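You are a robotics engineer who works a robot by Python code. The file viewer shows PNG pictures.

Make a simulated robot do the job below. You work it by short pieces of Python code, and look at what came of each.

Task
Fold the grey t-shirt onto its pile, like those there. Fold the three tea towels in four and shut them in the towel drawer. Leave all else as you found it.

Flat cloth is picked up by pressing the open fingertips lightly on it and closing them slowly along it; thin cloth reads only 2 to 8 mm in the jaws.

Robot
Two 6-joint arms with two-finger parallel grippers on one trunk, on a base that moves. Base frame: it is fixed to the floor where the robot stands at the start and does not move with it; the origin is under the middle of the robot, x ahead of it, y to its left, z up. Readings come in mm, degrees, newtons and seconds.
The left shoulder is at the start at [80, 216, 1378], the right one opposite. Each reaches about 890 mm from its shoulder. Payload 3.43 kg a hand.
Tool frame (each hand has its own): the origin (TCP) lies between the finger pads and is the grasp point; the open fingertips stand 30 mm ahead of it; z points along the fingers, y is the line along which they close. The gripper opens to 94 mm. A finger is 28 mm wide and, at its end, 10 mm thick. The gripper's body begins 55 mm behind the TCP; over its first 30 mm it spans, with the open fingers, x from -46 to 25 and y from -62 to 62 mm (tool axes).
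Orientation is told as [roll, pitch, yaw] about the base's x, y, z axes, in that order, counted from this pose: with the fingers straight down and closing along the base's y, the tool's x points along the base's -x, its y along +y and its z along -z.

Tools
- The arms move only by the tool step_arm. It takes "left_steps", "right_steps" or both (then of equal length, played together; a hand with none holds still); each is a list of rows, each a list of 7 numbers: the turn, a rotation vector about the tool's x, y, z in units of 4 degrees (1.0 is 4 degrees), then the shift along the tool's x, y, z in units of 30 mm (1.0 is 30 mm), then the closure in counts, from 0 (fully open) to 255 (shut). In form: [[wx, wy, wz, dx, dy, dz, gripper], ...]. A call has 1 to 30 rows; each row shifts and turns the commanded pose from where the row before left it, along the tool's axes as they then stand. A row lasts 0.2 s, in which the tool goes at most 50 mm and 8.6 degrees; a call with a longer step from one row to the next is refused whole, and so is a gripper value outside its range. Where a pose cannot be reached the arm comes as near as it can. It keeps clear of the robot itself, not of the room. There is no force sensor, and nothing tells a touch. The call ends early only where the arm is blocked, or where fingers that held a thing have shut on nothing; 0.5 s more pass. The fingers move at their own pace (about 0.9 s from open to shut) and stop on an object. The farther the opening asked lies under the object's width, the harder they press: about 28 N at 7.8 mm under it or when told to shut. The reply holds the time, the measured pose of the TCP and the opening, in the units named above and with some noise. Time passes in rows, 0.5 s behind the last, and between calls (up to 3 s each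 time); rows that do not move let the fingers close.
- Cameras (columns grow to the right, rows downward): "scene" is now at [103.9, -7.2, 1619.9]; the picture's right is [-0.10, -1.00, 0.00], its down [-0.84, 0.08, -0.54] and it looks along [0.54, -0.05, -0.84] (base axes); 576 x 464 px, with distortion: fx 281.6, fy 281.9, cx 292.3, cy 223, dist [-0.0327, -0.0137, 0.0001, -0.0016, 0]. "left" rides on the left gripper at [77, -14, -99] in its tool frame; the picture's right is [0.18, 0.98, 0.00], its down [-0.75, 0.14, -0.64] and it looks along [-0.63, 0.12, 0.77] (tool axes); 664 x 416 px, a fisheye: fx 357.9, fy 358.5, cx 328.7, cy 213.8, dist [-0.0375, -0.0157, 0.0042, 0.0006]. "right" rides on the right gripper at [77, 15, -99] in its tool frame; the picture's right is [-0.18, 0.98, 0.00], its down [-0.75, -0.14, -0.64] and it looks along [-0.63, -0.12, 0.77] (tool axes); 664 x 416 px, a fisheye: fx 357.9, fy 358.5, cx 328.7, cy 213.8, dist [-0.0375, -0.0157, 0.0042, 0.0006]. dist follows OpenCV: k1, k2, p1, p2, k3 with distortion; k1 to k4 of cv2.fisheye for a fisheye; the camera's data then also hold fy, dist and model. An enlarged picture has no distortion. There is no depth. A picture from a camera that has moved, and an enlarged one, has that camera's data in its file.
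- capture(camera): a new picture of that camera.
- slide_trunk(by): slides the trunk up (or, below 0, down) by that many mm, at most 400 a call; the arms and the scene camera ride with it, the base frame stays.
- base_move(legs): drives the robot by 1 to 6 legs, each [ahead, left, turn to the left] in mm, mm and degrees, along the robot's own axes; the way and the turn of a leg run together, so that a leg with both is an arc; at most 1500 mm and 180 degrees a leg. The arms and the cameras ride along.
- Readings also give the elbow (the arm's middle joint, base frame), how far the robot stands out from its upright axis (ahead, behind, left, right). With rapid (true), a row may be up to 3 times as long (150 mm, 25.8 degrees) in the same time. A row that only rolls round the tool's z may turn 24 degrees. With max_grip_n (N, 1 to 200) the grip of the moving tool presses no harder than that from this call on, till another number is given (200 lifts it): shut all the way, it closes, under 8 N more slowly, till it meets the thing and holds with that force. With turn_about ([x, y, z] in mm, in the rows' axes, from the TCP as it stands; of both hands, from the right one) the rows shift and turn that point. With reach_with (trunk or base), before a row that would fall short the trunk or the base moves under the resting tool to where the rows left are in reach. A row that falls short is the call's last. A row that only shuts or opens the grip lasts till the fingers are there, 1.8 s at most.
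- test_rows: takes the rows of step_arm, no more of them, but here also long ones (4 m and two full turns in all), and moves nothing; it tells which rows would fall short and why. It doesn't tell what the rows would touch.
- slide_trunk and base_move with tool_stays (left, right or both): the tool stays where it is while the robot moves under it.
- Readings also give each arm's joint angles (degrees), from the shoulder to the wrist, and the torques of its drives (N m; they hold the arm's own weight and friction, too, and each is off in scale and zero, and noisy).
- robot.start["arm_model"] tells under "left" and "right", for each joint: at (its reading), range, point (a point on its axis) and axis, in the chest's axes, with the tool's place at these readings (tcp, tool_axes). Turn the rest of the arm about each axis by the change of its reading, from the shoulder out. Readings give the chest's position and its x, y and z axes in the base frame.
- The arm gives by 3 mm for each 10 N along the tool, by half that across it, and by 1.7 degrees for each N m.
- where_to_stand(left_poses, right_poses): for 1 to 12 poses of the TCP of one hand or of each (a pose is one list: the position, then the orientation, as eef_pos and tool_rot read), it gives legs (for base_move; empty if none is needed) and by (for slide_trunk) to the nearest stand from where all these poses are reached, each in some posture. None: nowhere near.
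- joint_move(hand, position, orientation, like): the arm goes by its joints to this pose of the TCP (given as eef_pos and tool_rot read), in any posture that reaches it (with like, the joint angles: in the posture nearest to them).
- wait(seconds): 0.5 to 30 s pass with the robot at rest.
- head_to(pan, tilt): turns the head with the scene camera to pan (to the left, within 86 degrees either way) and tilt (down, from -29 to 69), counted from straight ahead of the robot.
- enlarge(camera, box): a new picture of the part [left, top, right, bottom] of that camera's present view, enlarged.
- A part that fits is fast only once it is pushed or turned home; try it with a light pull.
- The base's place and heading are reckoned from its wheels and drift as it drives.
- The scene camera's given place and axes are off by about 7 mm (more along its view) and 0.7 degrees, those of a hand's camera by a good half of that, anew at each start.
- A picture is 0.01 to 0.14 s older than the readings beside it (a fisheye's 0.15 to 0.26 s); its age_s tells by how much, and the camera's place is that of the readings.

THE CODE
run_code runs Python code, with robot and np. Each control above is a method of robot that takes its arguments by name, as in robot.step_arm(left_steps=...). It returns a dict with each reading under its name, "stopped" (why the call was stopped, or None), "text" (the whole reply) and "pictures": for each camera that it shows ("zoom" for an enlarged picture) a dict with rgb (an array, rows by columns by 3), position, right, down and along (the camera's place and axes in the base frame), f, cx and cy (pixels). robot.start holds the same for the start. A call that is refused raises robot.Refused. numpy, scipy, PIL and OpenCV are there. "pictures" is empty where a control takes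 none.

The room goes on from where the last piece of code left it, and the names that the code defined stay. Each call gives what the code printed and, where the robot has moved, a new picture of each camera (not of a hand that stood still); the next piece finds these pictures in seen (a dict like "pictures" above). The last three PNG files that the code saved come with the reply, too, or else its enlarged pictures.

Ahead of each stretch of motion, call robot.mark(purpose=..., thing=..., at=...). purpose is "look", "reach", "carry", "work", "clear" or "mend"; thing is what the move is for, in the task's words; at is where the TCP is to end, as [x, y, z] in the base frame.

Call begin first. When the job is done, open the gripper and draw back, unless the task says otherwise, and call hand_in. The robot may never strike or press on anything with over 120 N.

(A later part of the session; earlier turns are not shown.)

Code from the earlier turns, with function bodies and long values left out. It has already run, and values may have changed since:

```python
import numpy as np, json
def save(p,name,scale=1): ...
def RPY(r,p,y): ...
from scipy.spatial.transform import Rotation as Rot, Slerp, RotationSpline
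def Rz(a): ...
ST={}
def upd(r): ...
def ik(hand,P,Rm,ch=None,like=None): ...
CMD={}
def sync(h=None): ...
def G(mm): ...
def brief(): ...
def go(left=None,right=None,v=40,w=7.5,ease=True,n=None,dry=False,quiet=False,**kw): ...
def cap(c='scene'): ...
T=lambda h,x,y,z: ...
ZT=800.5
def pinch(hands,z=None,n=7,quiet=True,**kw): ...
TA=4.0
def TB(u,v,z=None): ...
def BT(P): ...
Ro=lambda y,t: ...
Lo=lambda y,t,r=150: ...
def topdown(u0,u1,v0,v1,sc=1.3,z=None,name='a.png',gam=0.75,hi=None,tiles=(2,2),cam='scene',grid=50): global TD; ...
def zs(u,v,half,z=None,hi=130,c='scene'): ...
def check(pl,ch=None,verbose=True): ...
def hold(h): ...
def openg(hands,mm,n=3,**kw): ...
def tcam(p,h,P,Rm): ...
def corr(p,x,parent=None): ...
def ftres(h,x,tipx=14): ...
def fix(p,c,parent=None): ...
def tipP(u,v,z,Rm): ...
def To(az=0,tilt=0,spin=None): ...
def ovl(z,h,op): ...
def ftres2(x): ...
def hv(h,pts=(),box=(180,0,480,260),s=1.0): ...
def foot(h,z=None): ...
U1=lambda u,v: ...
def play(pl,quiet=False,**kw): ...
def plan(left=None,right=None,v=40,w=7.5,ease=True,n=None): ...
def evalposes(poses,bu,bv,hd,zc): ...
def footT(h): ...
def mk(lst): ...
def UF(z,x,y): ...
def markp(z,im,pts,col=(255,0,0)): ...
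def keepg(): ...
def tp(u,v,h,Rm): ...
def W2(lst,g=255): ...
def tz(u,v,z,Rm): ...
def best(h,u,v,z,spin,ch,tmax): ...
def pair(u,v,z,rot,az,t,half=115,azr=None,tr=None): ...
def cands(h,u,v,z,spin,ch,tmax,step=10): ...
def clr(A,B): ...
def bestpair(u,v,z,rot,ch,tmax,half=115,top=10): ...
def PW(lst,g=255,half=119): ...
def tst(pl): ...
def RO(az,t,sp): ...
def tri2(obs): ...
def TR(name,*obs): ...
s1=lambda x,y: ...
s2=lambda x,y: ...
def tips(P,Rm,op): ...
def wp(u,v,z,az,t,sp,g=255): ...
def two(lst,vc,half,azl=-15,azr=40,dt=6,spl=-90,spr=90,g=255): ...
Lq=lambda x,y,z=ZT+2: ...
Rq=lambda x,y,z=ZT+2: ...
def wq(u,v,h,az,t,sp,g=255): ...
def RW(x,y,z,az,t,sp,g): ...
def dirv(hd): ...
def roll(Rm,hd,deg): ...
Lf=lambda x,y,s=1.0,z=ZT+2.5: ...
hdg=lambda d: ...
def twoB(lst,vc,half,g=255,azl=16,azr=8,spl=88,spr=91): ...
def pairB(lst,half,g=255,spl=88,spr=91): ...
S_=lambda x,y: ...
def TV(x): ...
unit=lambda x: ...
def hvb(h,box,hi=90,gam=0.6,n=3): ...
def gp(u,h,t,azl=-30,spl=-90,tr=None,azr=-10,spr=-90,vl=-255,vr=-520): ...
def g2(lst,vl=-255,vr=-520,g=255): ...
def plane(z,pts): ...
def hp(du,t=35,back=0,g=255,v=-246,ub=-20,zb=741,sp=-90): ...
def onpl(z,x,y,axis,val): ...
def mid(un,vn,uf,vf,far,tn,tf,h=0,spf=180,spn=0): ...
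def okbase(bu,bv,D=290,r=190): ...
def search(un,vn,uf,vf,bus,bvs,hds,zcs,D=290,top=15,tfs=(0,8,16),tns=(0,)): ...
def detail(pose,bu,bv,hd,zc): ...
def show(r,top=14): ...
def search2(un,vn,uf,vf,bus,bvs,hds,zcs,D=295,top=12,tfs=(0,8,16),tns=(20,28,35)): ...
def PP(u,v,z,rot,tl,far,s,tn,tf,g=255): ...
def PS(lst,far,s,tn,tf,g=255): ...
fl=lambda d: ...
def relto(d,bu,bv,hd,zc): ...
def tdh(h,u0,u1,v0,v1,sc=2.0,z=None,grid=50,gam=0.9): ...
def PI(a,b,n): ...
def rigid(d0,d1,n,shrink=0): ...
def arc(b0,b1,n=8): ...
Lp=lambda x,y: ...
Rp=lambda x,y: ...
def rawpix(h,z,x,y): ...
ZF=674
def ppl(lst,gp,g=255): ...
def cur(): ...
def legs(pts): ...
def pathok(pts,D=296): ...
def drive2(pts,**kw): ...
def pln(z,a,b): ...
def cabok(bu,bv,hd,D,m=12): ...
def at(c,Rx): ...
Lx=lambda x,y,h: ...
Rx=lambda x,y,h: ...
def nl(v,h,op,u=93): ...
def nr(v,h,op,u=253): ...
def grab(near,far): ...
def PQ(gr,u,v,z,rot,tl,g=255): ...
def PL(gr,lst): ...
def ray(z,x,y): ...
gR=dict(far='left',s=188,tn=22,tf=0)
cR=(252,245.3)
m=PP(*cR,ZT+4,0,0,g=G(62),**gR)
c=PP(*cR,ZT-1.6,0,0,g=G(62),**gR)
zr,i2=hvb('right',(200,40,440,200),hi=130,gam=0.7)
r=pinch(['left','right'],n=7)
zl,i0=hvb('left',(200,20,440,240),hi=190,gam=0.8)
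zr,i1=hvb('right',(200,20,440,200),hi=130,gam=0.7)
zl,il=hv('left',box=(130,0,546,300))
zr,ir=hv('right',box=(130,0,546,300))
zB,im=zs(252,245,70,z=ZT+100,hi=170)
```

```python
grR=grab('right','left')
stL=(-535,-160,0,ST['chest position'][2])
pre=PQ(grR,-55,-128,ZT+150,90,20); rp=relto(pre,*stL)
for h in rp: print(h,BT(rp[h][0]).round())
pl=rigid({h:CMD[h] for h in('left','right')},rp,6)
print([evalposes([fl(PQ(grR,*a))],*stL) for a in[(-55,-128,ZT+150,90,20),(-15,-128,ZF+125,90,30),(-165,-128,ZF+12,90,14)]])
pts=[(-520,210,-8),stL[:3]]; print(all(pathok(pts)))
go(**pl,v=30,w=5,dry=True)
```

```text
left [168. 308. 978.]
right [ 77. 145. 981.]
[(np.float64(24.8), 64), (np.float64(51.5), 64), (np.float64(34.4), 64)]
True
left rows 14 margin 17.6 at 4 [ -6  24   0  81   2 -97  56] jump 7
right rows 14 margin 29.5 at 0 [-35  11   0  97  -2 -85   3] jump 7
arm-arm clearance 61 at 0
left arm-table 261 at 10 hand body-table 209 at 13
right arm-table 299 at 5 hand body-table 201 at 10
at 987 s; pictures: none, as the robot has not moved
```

```python
robot.mark(purpose='carry',thing='red tea towel',at=list(pre['left'][0].round()))
go(**pl,v=30,w=5)
drive2(pts)
for h in('left','right'): print(h,BT(T(h,0,0,30)).round(1),ST[h+'_opening'])
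zl,il=hv('left',box=(60,0,600,400)); zr,ir=hv('right',box=(60,0,600,400)); save(np.hstack([il,ir]),'b.png')
topdown(-330,120,-560,100,1.6,z=ZF+2,name='a.png',gam=0.8)
```

```text
left rows 14 margin 17.6 at 4 [ -6  24   0  81   2 -97  56] jump 7
right rows 14 margin 29.5 at 0 [-35  11   0  97  -2 -85   3] jump 7
arm-arm clearance 61 at 0
left arm-table 261 at 10 hand body-table 209 at 13
right arm-table 299 at 5 hand body-table 201 at 10
left [800.8, 562.3, 979.6] [-19.7, 0.3, 65.1] open 11.2 err [-0.4  0.4  1.2] tq [0.5, 8.2, 0.11, 8.69, -0.12, 0.19, 0.04]
right [721.1, 394.1, 982.5] [-21.2, -20.3, 72.7] open 6.2 err [-0.1  0.7  1.1] tq [0.6, 6.22, -0.69, 4.6, 0.08, 0.39, 0.1]
t 990.6 base [321.7, 643.6, -25.1] chest z 1464.7 stopped None
base [-550.5 -156.    -0.9] chest [-548. -156. 1465.] None
left [-66.5 -37.3 951.3] 11.2
right [ -71.1 -212.6  956.1] 6.2
at 1001 s; pictures: scene, right, left, b.png, a.png
```

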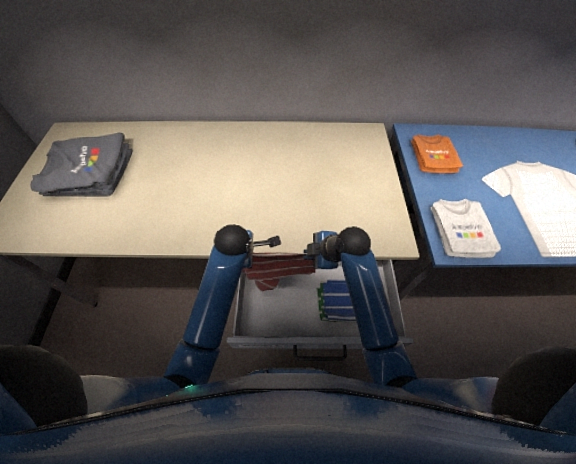

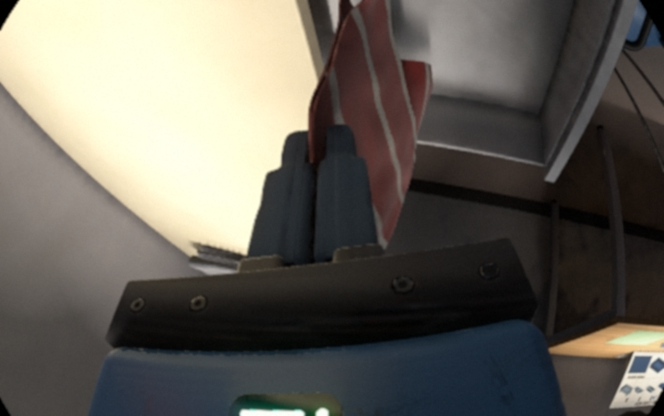

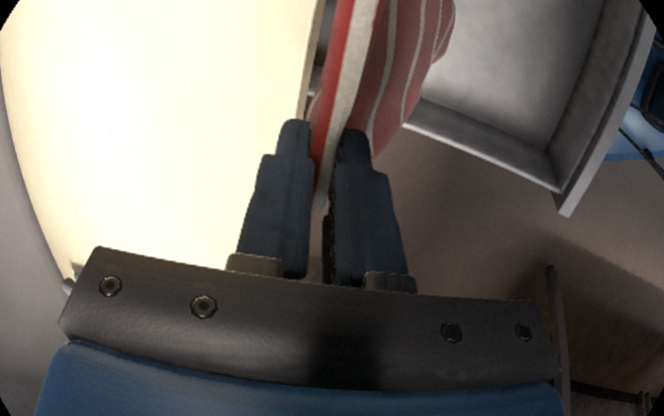

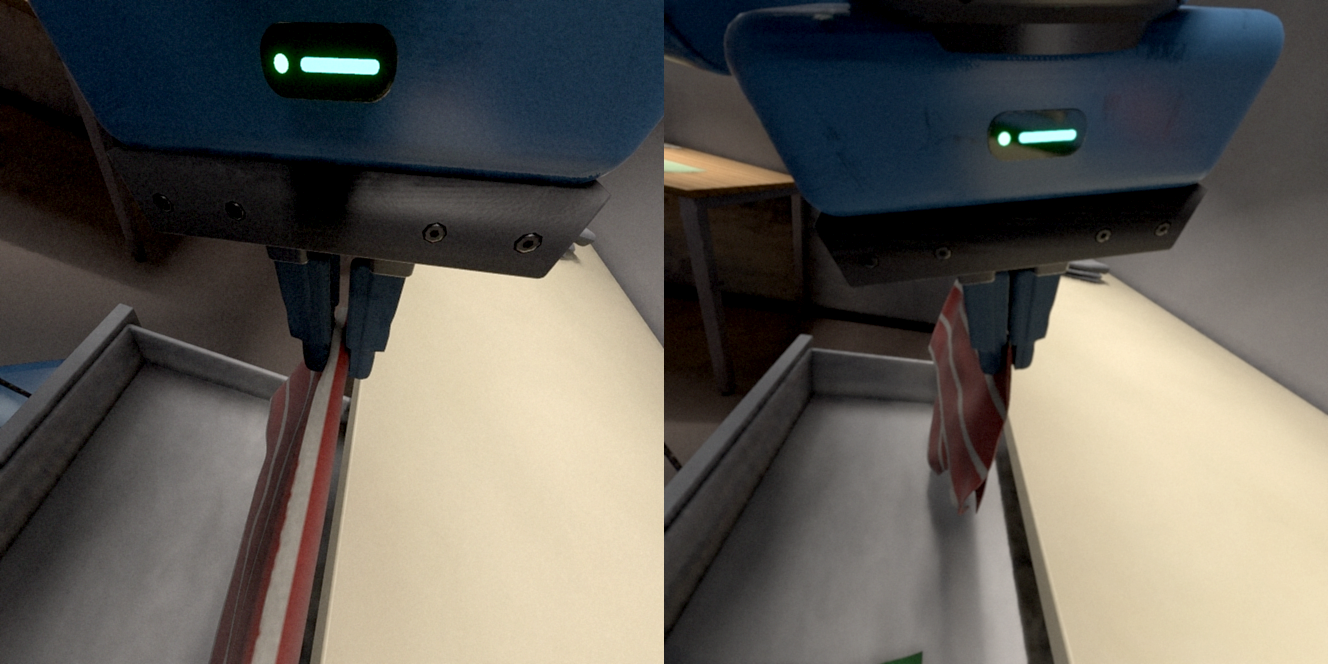

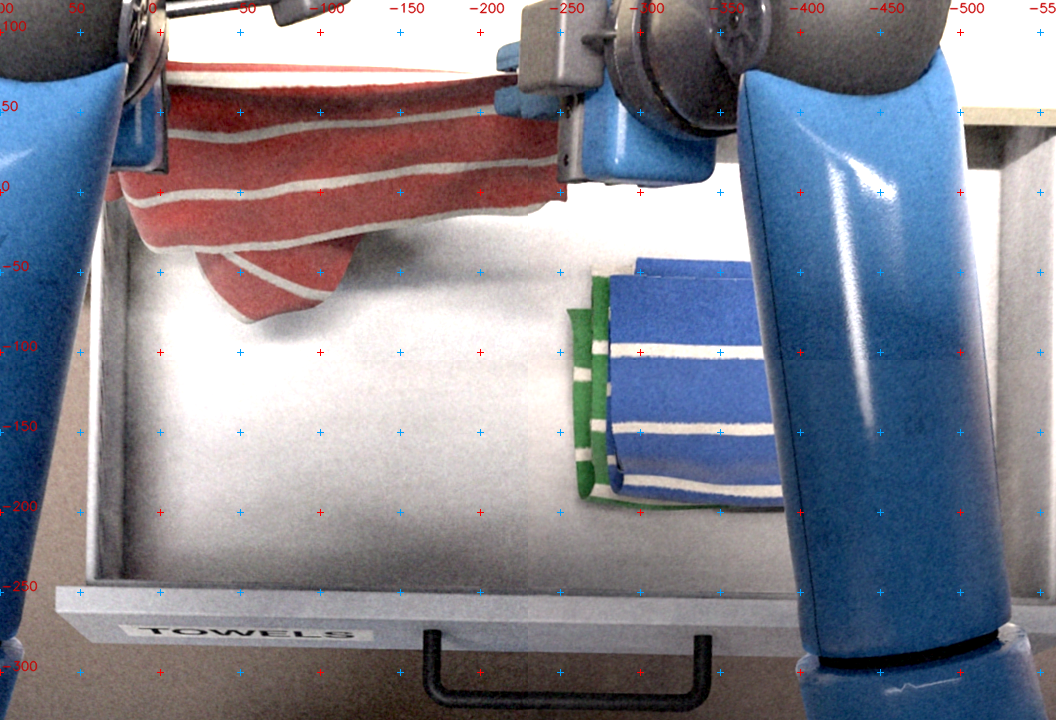

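```python
zB,im=zs(-70,-110,50,z=850,hi=120); save(im,'a.png',1.7)
zr,ir=hvb('right',(280,0,480,260),hi=110,gam=0.7); zl,il=hvb('left',(300,0,500,200),hi=130,gam=0.7); save(np.hstack([il,ir]),'b.png')
brief()
```

```text
left [581.2, 200.6, 979.6] [-19.6, 0.0, 93.2] open 11.2 err [0. 0. 0.] tq [0.72, 8.55, -0.2, 8.36, -0.12, 0.29, 0.1]
right [590.1, 14.2, 982.3] [-21.2, -20.7, 100.9] open 6.2 err [0. 0. 0.] tq [0.87, 5.88, -0.75, 4.93, 0.09, 0.36, 0.1]
t 996.2 base [116.7, 49.0, 3.1] chest z 1464.7 stopped None
at 1009 s; pictures: a.png, b.png
```

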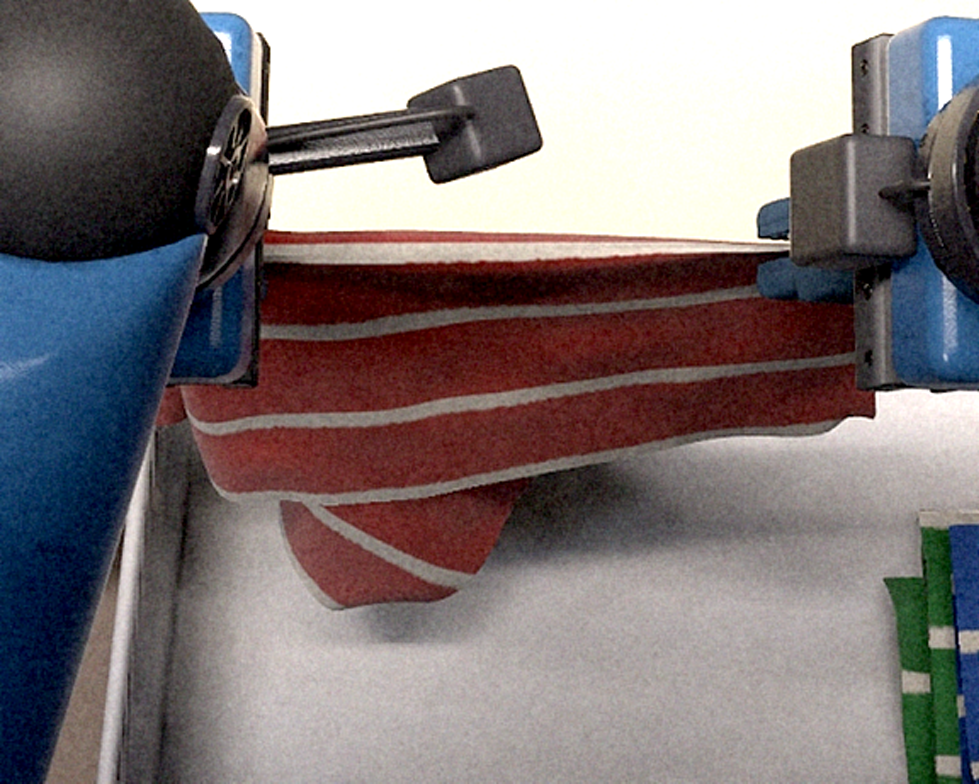

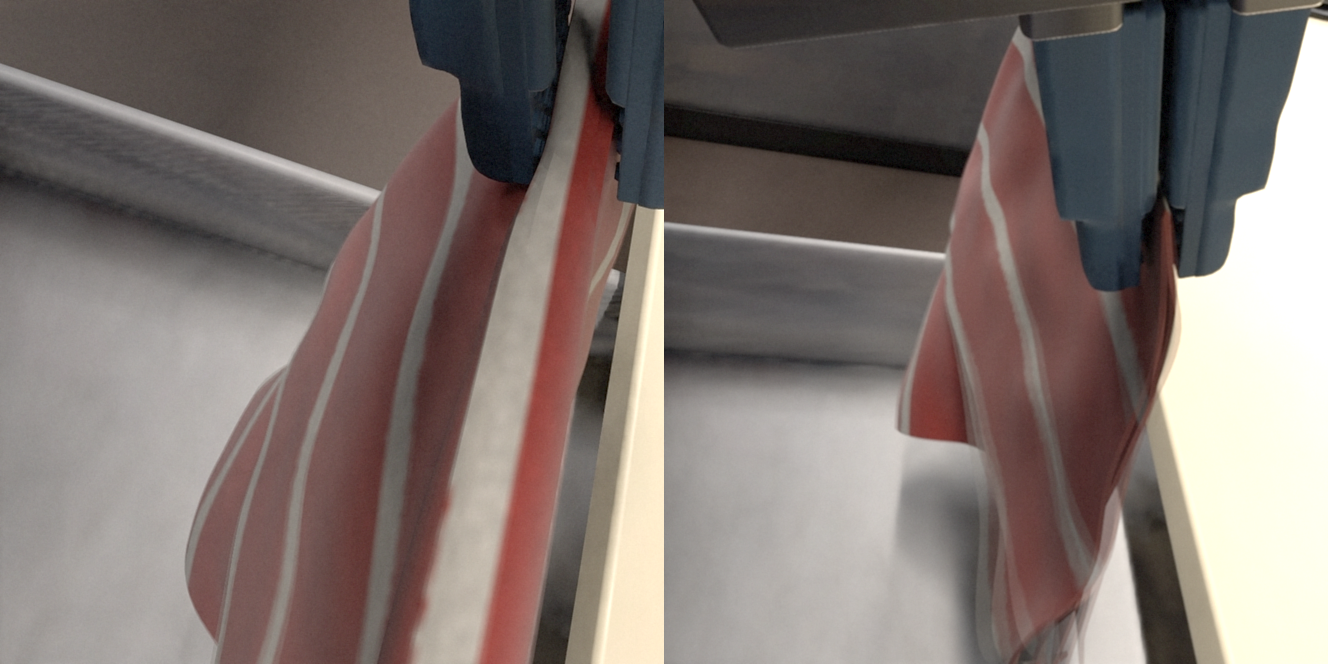

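```python
zr,ir=hvb('right',(280,70,380,190),hi=70,gam=0.6,n=1); z2,i2=hvb('right',(290,0,450,130),hi=100,gam=0.7,n=1); save(np.hstack([ir,i2]),'b.png')
zB,im=zs(-70,-130,42,z=850,hi=110); save(im,'a.png',1.7)
```

```text
at 1015 s; pictures: b.png, a.png
```

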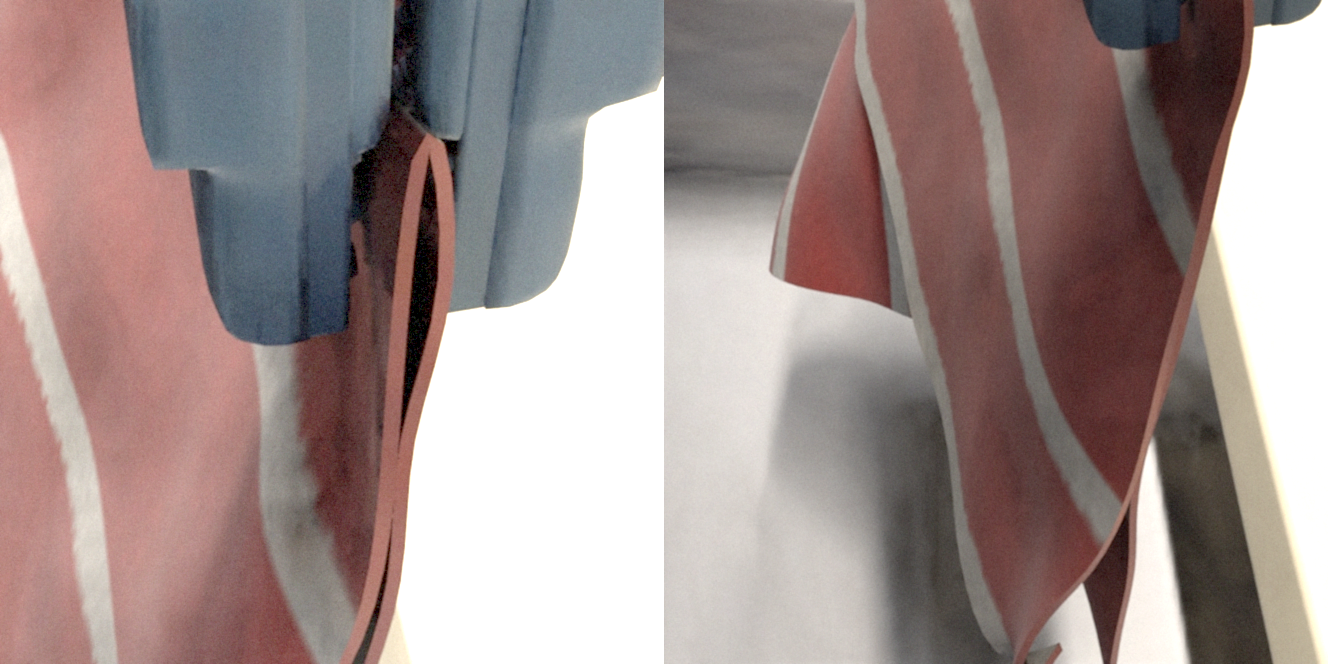

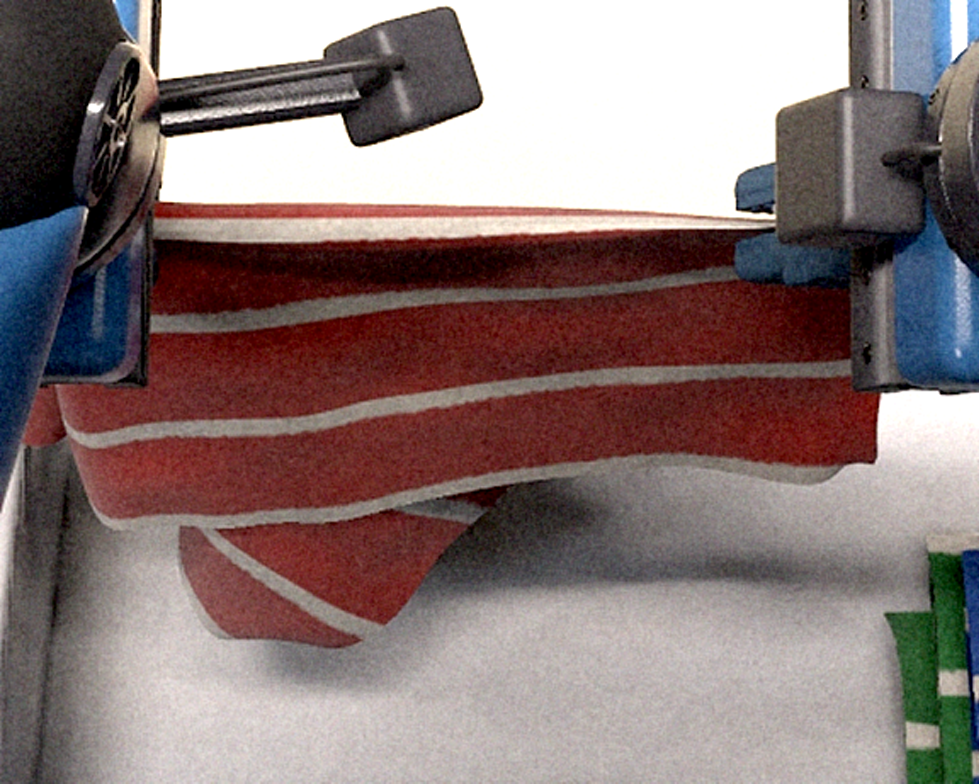

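```python
eu_=TV([1,0,0]); ev_=TV([0,1,0])
RU=lambda a:Rot.from_rotvec(eu_*np.radians(a)).as_matrix(); RV=lambda t:Rot.from_rotvec(-ev_*np.radians(t)).as_matrix()
R0={h:Rz(90)@grR[h][1] for h in grR}
def tipp(piv,phi,aL,tL,aR,tR,s=186,gr=255):
    RL=RV(tL)@RU(aL)@R0['left']; RR=RV(tR)@RU(aR)@R0['right']
    cL=TB(*piv); cR=cL+RU(phi)@(-ev_*s)
    return dict(left=(cL-RL@np.array([0,0,30.]),RL,255),right=(cR-RR@np.array([14,0,30.]),RR,gr))
b=cur()
for zc in(1465,1505):
  for piv,phi,aL,tL,aR,tR in[((-70,-40,990),30,15,25,25,15),((-70,-45,1020),55,28,28,45,10),((-70,-45,1020),70,35,28,55,8),((-70,-45,1020),80,40,28,60,5),((-70,-45,1000),70,35,20,55,8)]:
    d=tipp(piv,phi,aL,tL,aR,tR); ch=(TB(b[0],b[1],zc),Rz(TA+b[2]))
    print(zc,phi,[round(float(ik(h,*d[h][:2],ch)[1])) for h in d],evalposes([fl(d)],*b,zc)[1],'cam z',round((d['right'][0]+d['right'][1]@np.array([77,15,-99.]))[2]))
```

```text
Traceback (most recent call last):
  File "code337", line 12, in <module>
    print(zc,phi,[round(float(ik(h,*d[h][:2],ch)[1])) for h in d],evalposes([fl(d)],*b,zc)[1],'cam z',round((d['right'][0]+d['right'][1]@np.array([77,15,-99.]))[2]))
                              ~~^^^^^^^^^^^^^^^^
AttributeError: 'dict' object has no attribute 'T'
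at 1015 s; pictures: none, as the robot has not moved
```

```python
RH0=R0; R0=np.diag([-1.,1,-1])
chn=(np.array(ST['chest position']),np.array(ST['chest axes']).T)
for h in('left','right'): print(np.round(ik(h,*CMD[h][:2],chn)[0],1),ST[h+'_joint angles'],np.abs(RPY(*ST[h+'_tool_rot'])-CMD[h][1]).max().round(4))
def tipp(piv,phi,aL,tL,aR,tR,s=186,gr=255):
    RL=RV(tL)@RU(aL)@RH0['left']; RR=RV(tR)@RU(aR)@RH0['right']
    cL=TB(*piv); cR=cL+RU(phi)@(-ev_*s)
    return dict(left=(cL-RL@np.array([0,0,30.]),RL,255),right=(cR-RR@np.array([14,0,30.]),RR,gr))
for zc in(1465,1505):
  for piv,phi,aL,tL,aR,tR in[((-70,-40,990),30,15,25,25,15),((-70,-45,1020),55,28,28,45,10),((-70,-45,1020),70,35,28,55,8),((-70,-45,1020),80,40,28,60,5),((-70,-45,1000),70,35,20,55,8)]:
    d=tipp(piv,phi,aL,tL,aR,tR); ch=(TB(b[0],b[1],zc),Rz(TA+b[2]))
    print(zc,phi,[round(float(ik(h,*d[h][:2],ch)[1])) for h in d],evalposes([fl(d)],*b,zc)[1],'cam z',round((d['right'][0]+d['right'][1]@np.array([77,15,-99.]))[2]))
```

```text
[-15.5  -2.4   0.  112.   -5.2 -90.6 104.7] [-15.5, -2.5, 0.0, 112.1, -5.2, -90.6, 104.7] 0.0
[-13.6  -2.7   0.  110.2  17.  -83.5 -78.6] [-13.6, -2.8, 0.0, 110.3, 17.0, -83.5, -78.6] 0.0
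1465 30 [17, 37] 88 cam z 933
1465 55 [10, 28] 107 cam z 857
1465 70 [7, 1] 111 cam z 811
1465 80 [5, -13] 75 cam z 791
1465 70 [4, -7] 109 cam z 791
1505 30 [24, 42] 88 cam z 933
1505 55 [15, 12] 107 cam z 857
1505 70 [12, -16] 94 cam z 811
1505 80 [10, -30] 70 cam z 791
1505 70 [10, -24] 106 cam z 791
at 1015 s; pictures: none, as the robot has not moved
```

```python
ch=(TB(b[0],b[1],1465),Rz(TA+b[2]))
d=tipp((-70,-45,1020),70,35,28,55,8); print([np.round(ik(h,*d[h][:2],ch)[0]) for h in d])
for piv in[(-70,-45,1020),(-70,-110,1020),(-50,-140,1030),(-100,-140,1030)]:
  for phi,aL,tL in[(70,35,32),(80,40,35)]:
    out=[]
    for aR,tR in[(35,10),(45,10),(55,10),(45,25),(55,25)]:
        d=tipp(piv,phi,aL,tL,aR,tR); out.append((round(float(ik('right',*d['right'][:2],ch)[1])),evalposes([fl(d)],*b,1465)[1]))
    print(piv,phi,'L',round(float(ik('left',*d['left'][:2],ch)[1])),out)
```

```text
[array([ -37.,    7.,    0.,  104.,  -46., -108.,  121.]), array([  -6.,   26.,    0.,   21.,   85.,  -76., -140.])]
(-70, -45, 1020) 70 L 10 [(32, 66), (18, 94), (1, 108), (22, 98), (4, 118)]
(-70, -45, 1020) 80 L 9 [(27, 45), (13, 74), (-3, 58), (17, 84), (-1, 63)]
(-70, -110, 1020) 70 L 6 [(35, 66), (19, 94), (2, 86), (23, 98), (4, 102)]
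(-70, -110, 1020) 80 L 5 [(31, 42), (16, 67), (-1, 37), (20, 82), (1, 58)]
(-50, -140, 1030) 70 L 6 [(32, 66), (16, 90), (-1, 65), (21, 98), (2, 88)]
(-50, -140, 1030) 80 L 5 [(29, 41), (14, 64), (-4, 33), (18, 81), (-1, 40)]
(-100, -140, 1030) 70 L 1 [(35, 66), (31, 93), (13, 102), (35, 98), (16, 114)]
(-100, -140, 1030) 80 L 0 [(40, 42), (29, 68), (11, 72), (32, 83), (13, 85)]
at 1015 s; pictures: none, as the robot has not moved
```

```python
bl=np.array([0,0,30.])+RH0['left'].T@np.array([0,0,14.]); br=np.array([14,0,30.])+RH0['right'].T@np.array([0,0,14.])
def tipp(piv,phi,aL,tL,aR,tR,s=184,gr=255):
    RL=RV(tL)@RU(aL)@RH0['left']; RR=RV(tR)@RU(aR)@RH0['right']
    cL=TB(*piv); cR=cL+RU(phi)@(-ev_*s)
    return dict(left=(cL-RL@bl,RL,255),right=(cR-RR@br,RR,gr))
cl0=BT(CMD['left'][0]+CMD['left'][1]@bl); cr0=BT(CMD['right'][0]+CMD['right'][1]@br); print(cl0.round(),cr0.round(),np.linalg.norm(cl0-cr0))
q=[tipp((-74,-42,980),15,8,22,11,18,186),tipp((-76,-46,997),30,16,25,22,16,185),tipp((-78,-50,1012),45,24,28,32,14,184),tipp((-80,-54,1025),60,32,31,40,12,183)]
robot.mark(purpose='mend',thing='red tea towel',at=list(q[-1]['right'][0].round()))
go(left=[x['left'] for x in q],right=[x['right'] for x in q],v=24,w=5)
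robot.wait(seconds=1.0)
zr,ir=hvb('right',(150,0,520,300),hi=120,gam=0.7,n=1); zl,il=hvb('left',(150,0,520,300),hi=140,gam=0.7,n=1); save(np.hstack([il,ir]),'b.png')
zB,im=zs(-75,-100,70,z=880,hi=130); save(im,'a.png',1.7)
```

```text
[-71. -37. 965.] [ -74. -226.  964.] 188.3402778958653
left rows 10 margin 10.3 at 9 [ -38    4    0  108  -45 -105  123] jump 5
right rows 10 margin 32.6 at 0 [-12  -3   0 109  20 -82 -81] jump 7
arm-arm clearance 65 at 0
left arm-table 347 at 0 hand body-table 999 at None
right arm-table 148 at 9 hand body-table 999 at None
left [572.0, 174.6, 1037.1] [-35.4, -26.9, 112.0] open 11.2 err [-0.6  0.   0.5] tq [1.47, 10.15, -0.03, 7.86, -0.7, 0.17, 0.1]
right [583.2, 82.2, 882.2] [-24.4, -59.8, 115.5] open 6.2 err [0.3 1.1 0.3] tq [1.12, 7.58, -0.42, 3.97, 0.47, -0.32, 0.06]
t 1018.0 base [116.7, 49.2, 3.1] chest z 1464.7 stopped None
at 1023 s; pictures: scene, right, left, b.png, a.png
```

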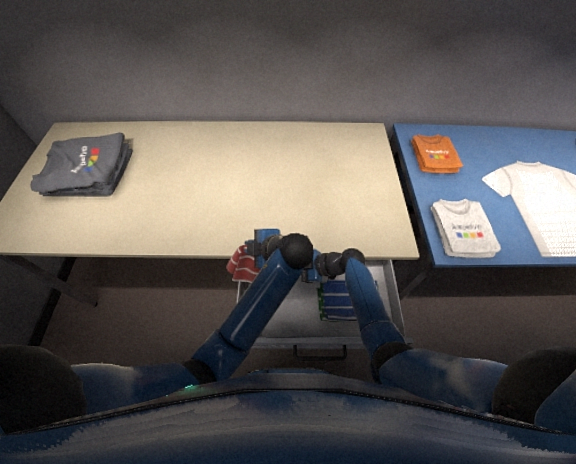

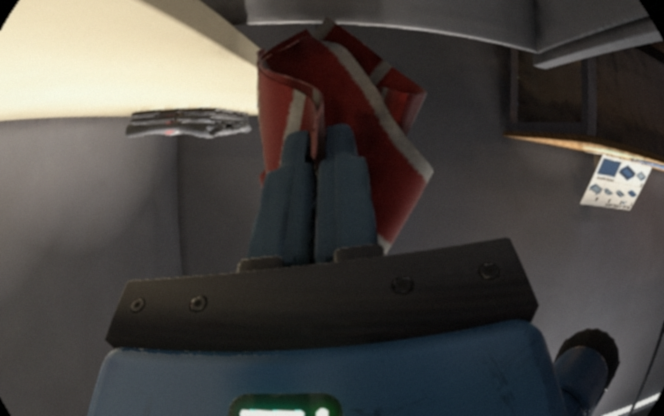

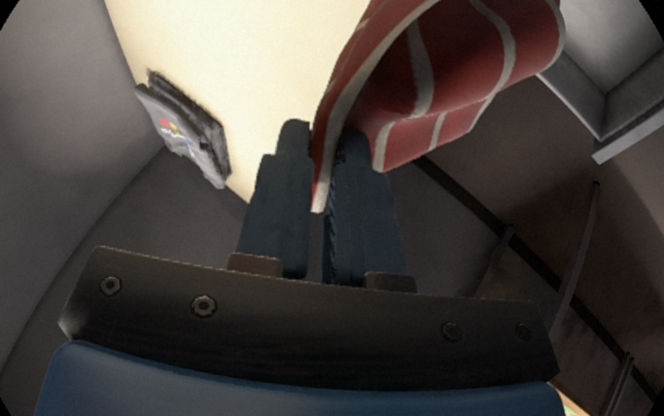

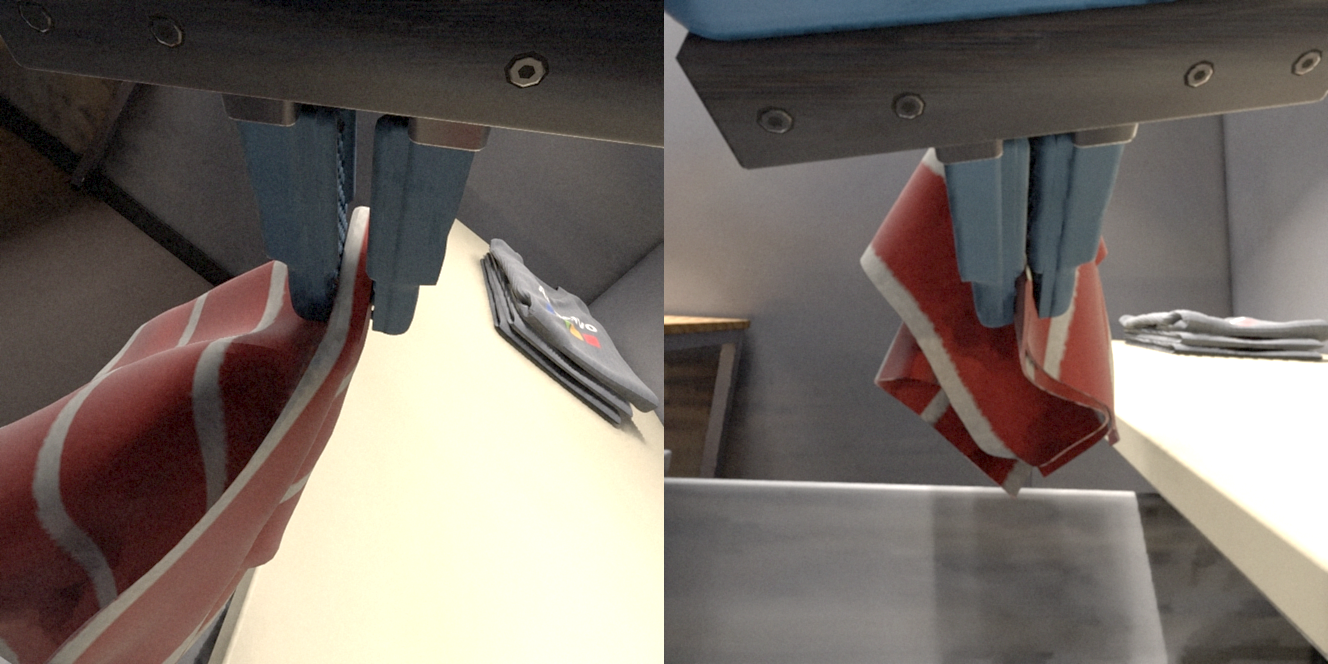

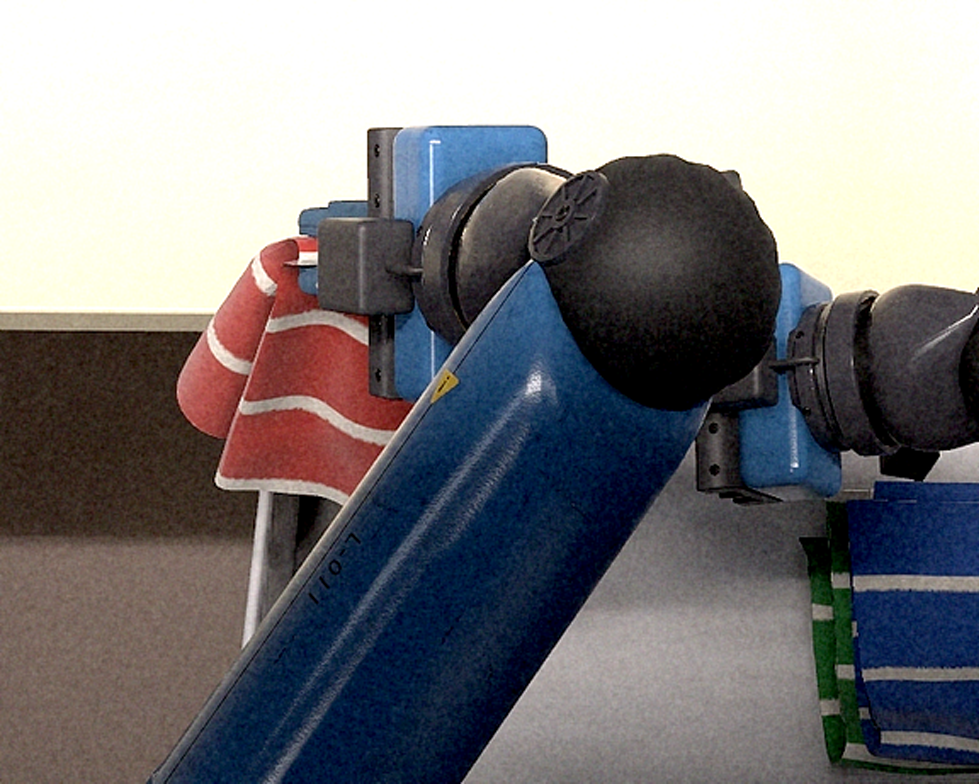

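```python
zr,ir=hvb('right',(240,0,450,200),hi=100,gam=0.6,n=1); save(ir,'b.png',1.6)
zl,il=hvb('left',(300,0,600,200),hi=130,gam=0.7,n=1); save(il,'a.png',1.4)
```

```text
at 1028 s; pictures: b.png, a.png
```

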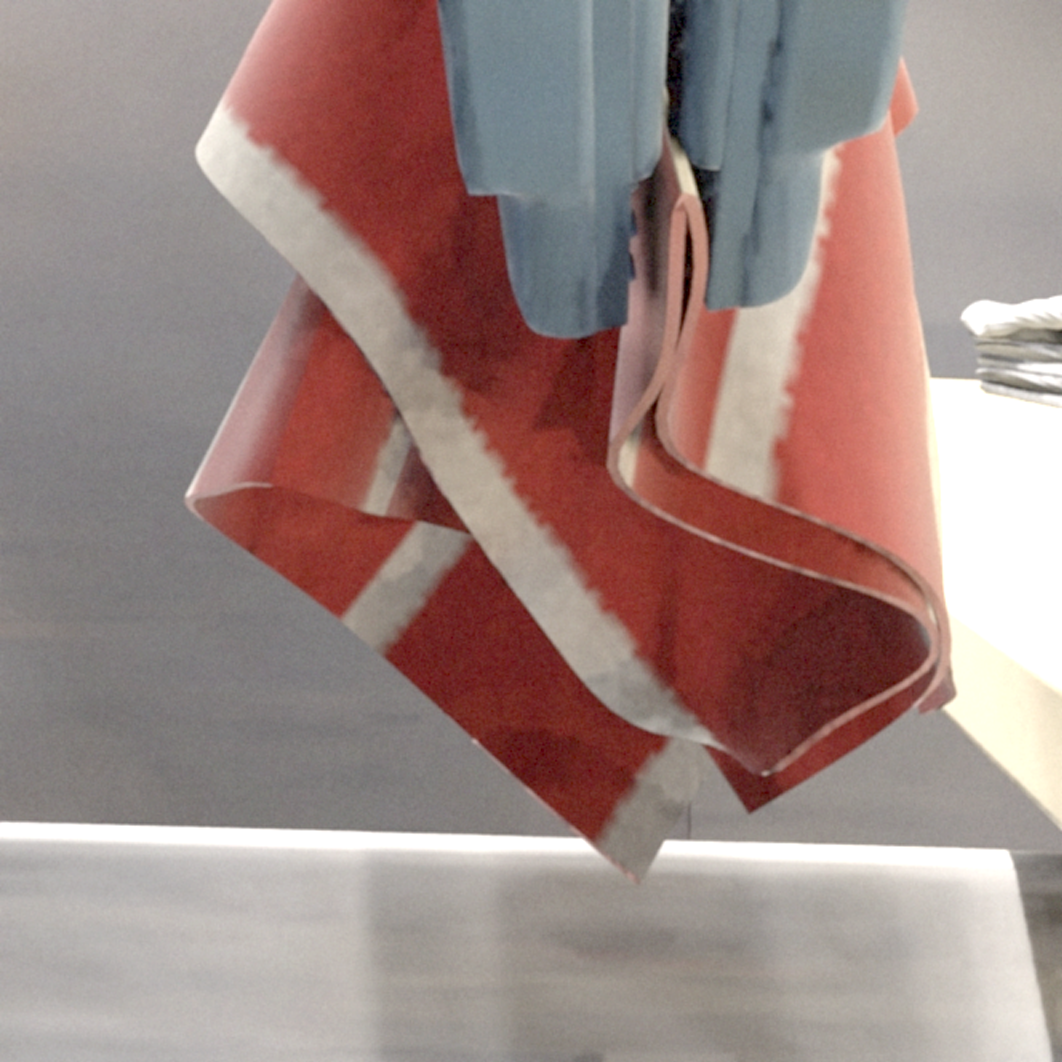

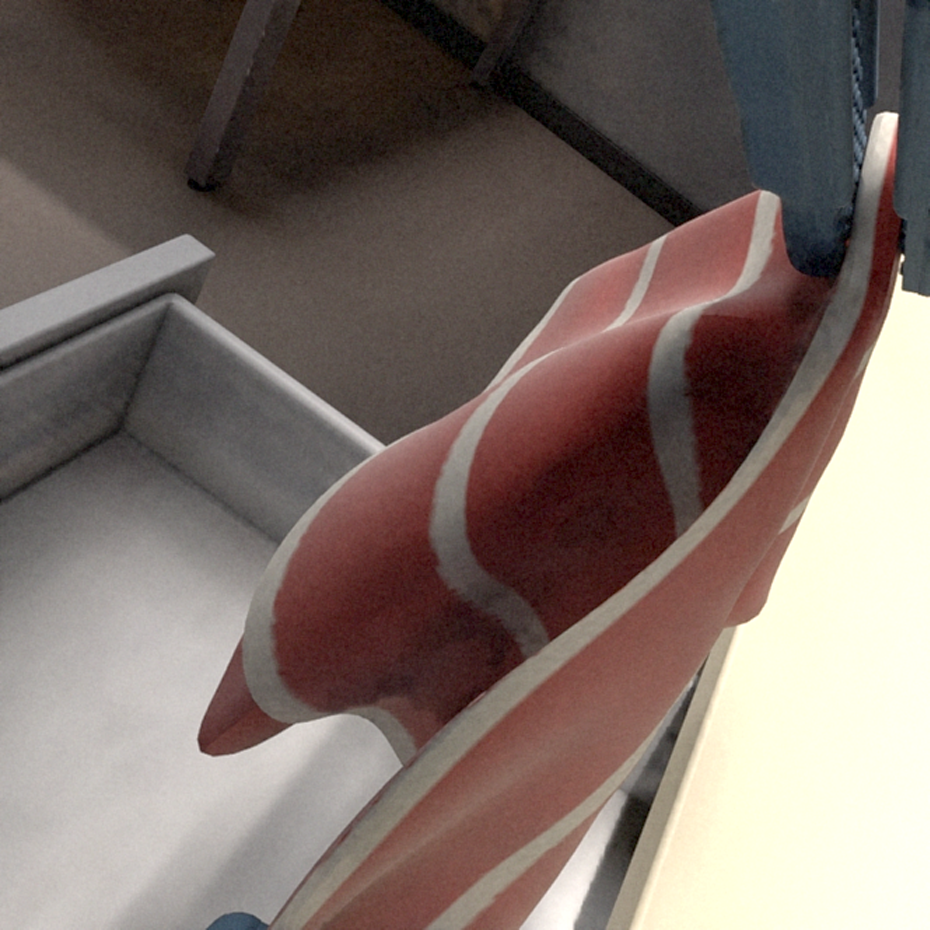

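```python
p,Rm,g=CMD['right']
play({'right':[(p,Rm,G(36)),(p-Rm[:,2]*12,Rm,G(36)),(p-Rm[:,2]*35,Rm,G(36))]},quiet=True)
L=[wp(-75,-85,1110,10,42,90),wp(-60,-110,1205,0,48,90)]
Rr=To(70,85,90); R=[(tz(-85,-235,900,To(70,72,90)),To(70,72,90),G(40)),(tz(-90,-250,935,Rr),Rr,G(40))]
go(left=L,right=R,v=26,w=6,dry=True)
```

```text
left rows 10 margin 6.7 at 9 [ -35    8    0  140  -27 -105  109] jump 6
right rows 10 margin 28.8 at 9 [  17   -1    0   70   86  -86 -130] jump 3
arm-arm clearance 98 at 0
left arm-table 380 at 0 hand body-table 999 at None
right arm-table 164 at 0 hand body-table 999 at None
at 1034 s; pictures: scene, right
```

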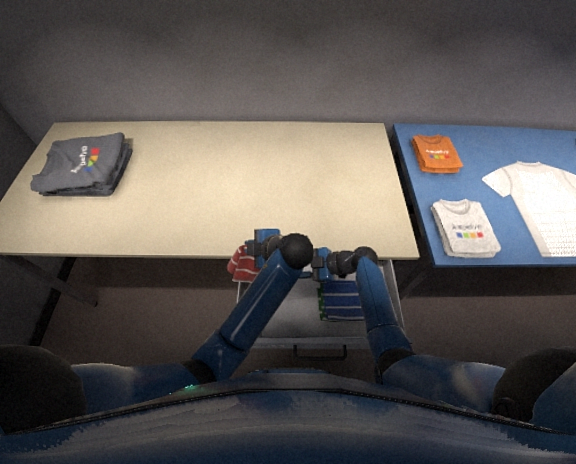

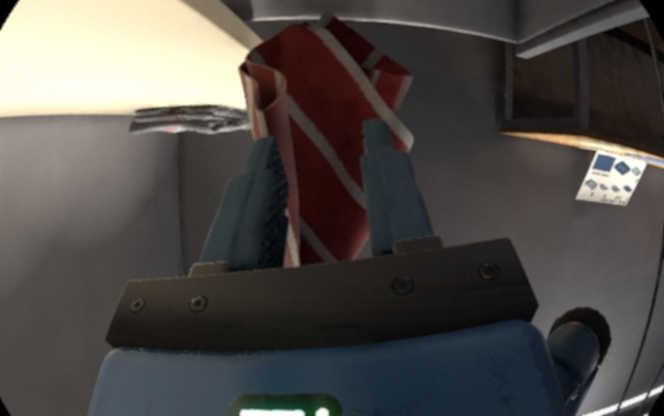

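```python
L=[wp(-65,-85,1105,8,42,90),wp(-35,-120,1195,-15,52,90)]
Rr=To(70,85,90); R=[(tz(-85,-235,900,To(70,72,90)),To(70,72,90),G(40)),(tz(-80,-270,935,Rr),Rr,G(40))]
robot.mark(purpose='mend',thing='red tea towel',at=list(L[-1][0].round()))
go(left=L,right=R,v=26,w=6)
zr,ir=hvb('right',(150,0,520,300),hi=130,gam=0.7,n=1); zl,il=hvb('left',(150,0,520,300),hi=150,gam=0.7,n=1); save(np.hstack([il,ir]),'b.png')
zB,im=zs(-35,-130,70,z=1030,hi=150); save(im,'a.png',1.7)
```

```text
left rows 10 margin 7.9 at 9 [-27   4   0 139 -10 -92 112] jump 6
right rows 10 margin 26.2 at 9 [  20    2    0   67   85  -89 -131] jump 3
arm-arm clearance 97 at 0
left arm-table 379 at 0 hand body-table 999 at None
right arm-table 164 at 0 hand body-table 999 at None
left [605.0, 125.6, 1213.6] [-51.0, 11.7, 88.2] open 11.2 err [-0.3  0.2  0.1] tq [0.66, 8.62, 0.06, 7.53, -0.02, 0.91, 0.12]
right [585.6, -60.9, 937.8] [-75.5, -69.6, 150.2] open 39.2 err [-0.2 -0.2  0.2] tq [0.89, 6.73, -0.31, 3.61, 0.71, -0.28, 0.11]
t 1036.5 base [116.7, 49.2, 3.1] chest z 1464.7 stopped None
at 1040 s; pictures: scene, right, left, b.png, a.png
```

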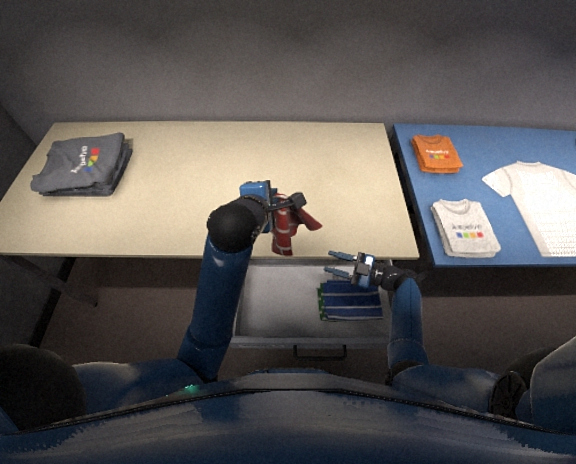

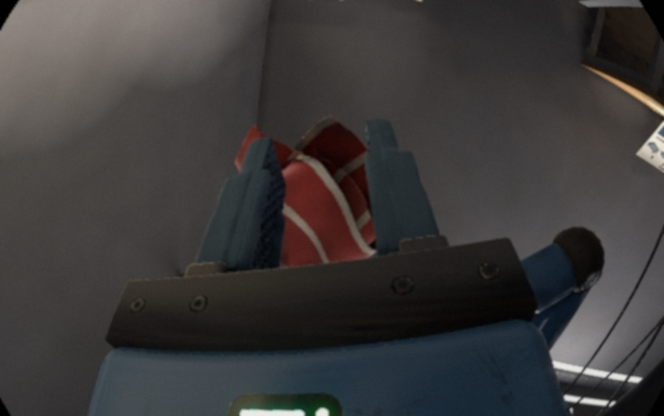

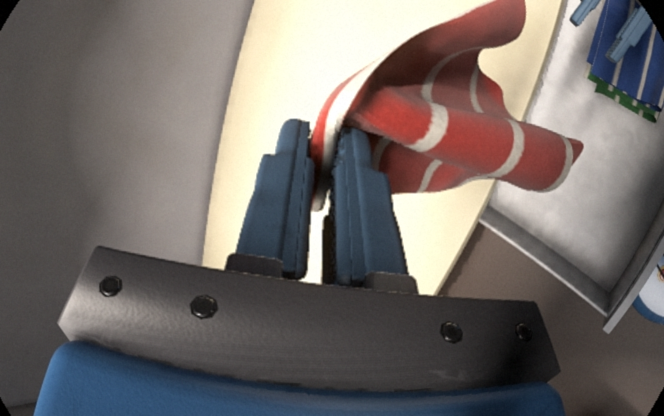

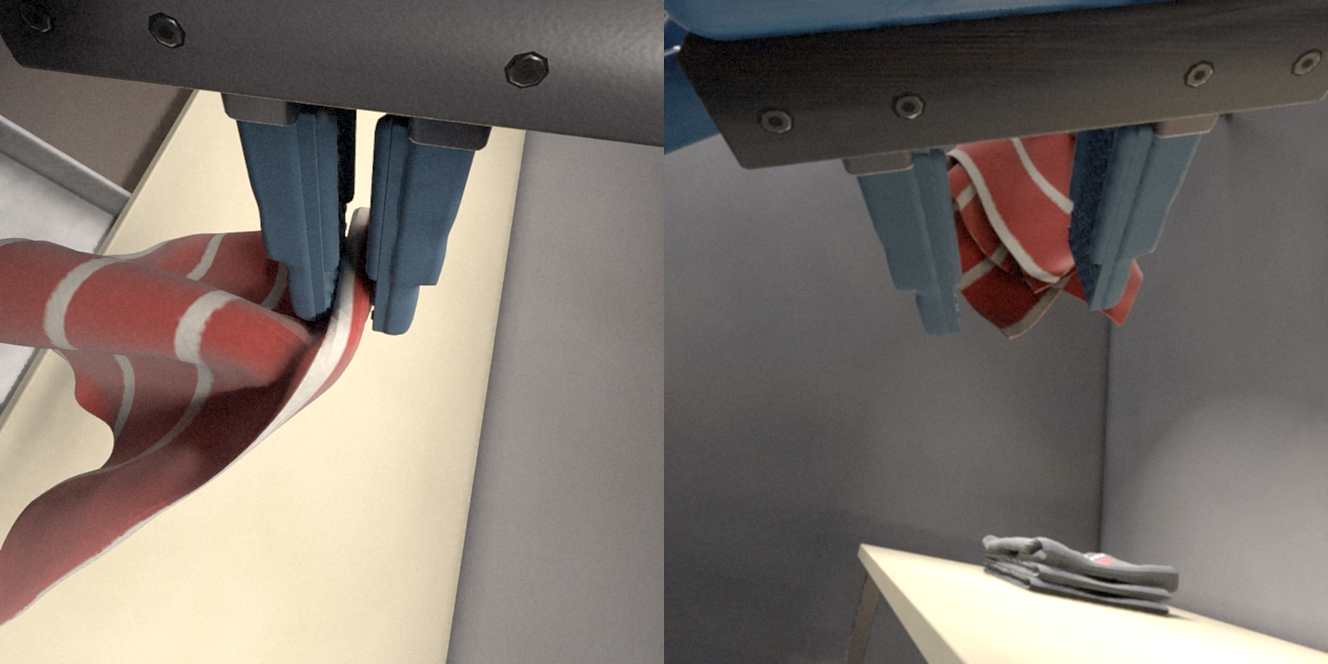

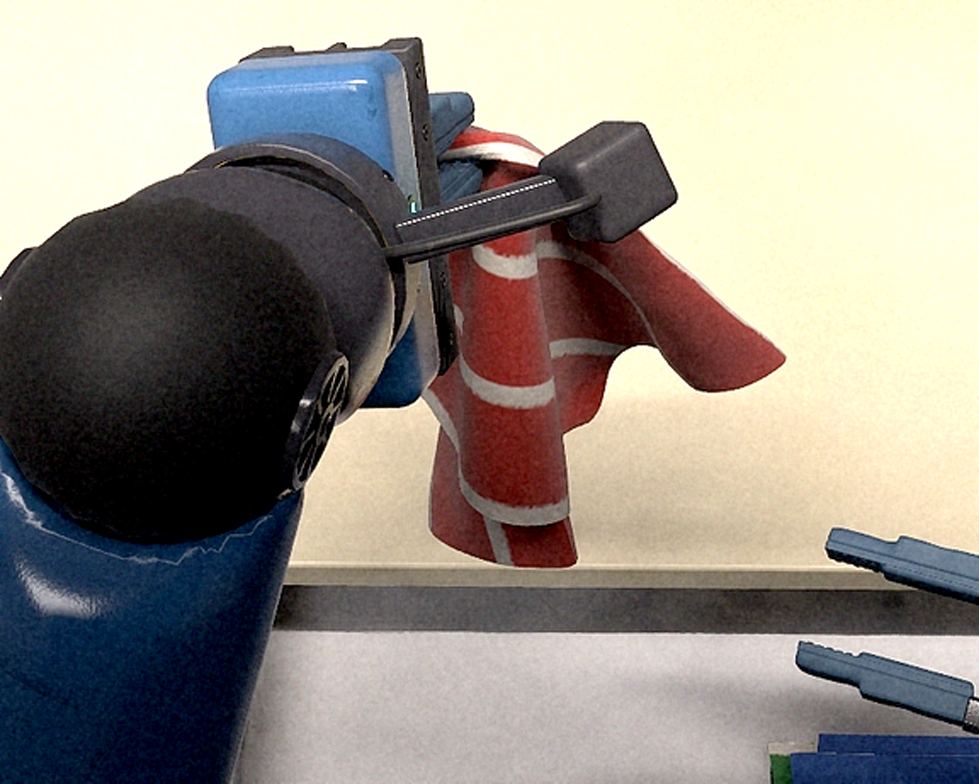

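```python
import inspect
print(brief(ST) if False else '')
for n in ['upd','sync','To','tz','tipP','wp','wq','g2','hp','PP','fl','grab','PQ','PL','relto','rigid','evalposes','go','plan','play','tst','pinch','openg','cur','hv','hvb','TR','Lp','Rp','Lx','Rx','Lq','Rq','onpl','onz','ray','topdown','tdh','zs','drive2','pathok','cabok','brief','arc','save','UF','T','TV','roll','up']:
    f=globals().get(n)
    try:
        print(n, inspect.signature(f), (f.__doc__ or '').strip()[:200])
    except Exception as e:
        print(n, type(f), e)
```

```text
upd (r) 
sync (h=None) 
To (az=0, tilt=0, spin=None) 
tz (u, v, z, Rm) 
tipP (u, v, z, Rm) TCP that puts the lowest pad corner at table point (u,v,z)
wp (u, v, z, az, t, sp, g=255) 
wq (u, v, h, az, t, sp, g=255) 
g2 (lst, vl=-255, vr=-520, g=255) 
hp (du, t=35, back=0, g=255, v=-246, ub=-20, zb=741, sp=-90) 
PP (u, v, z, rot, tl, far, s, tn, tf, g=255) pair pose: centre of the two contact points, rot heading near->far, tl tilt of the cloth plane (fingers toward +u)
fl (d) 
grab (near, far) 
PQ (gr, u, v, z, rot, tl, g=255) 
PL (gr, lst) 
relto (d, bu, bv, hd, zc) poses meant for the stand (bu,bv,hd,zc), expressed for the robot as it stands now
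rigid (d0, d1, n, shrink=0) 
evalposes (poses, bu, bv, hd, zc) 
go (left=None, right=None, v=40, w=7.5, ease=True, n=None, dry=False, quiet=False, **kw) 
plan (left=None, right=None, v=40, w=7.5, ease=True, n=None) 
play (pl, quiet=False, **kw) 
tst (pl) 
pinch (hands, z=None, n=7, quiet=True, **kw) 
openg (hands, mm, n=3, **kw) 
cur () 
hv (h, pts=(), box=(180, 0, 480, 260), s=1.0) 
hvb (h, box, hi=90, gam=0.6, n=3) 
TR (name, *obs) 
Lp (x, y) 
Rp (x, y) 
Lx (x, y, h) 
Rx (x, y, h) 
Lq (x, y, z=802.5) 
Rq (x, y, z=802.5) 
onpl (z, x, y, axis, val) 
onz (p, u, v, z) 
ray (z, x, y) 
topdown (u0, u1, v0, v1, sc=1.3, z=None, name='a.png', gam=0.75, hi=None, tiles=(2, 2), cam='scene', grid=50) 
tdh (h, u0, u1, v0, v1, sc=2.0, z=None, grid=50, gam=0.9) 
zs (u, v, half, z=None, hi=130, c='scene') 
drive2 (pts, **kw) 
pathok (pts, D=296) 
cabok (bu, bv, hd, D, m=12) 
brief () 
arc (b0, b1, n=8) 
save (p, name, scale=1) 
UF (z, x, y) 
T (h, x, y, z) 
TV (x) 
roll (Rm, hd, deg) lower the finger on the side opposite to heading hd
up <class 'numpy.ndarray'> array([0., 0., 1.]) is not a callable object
at 1040 s; pictures: none, as the robot has not moved
```

```python
brief()
p=cap('scene'); save(p,'a.png',1.7)
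```

```text
left [605.0, 125.6, 1213.6] [-51.0, 11.7, 88.2] open 11.2 err [-0.3  0.2  0.1] tq [0.66, 8.62, 0.06, 7.53, -0.02, 0.91, 0.12]
right [585.6, -60.9, 937.8] [-75.5, -69.6, 150.2] open 39.2 err [-0.2 -0.2  0.2] tq [0.89, 6.73, -0.31, 3.61, 0.71, -0.28, 0.11]
t 1036.5 base [116.7, 49.2, 3.1] chest z 1464.7 stopped None
at 1040 s; pictures: a.png
```

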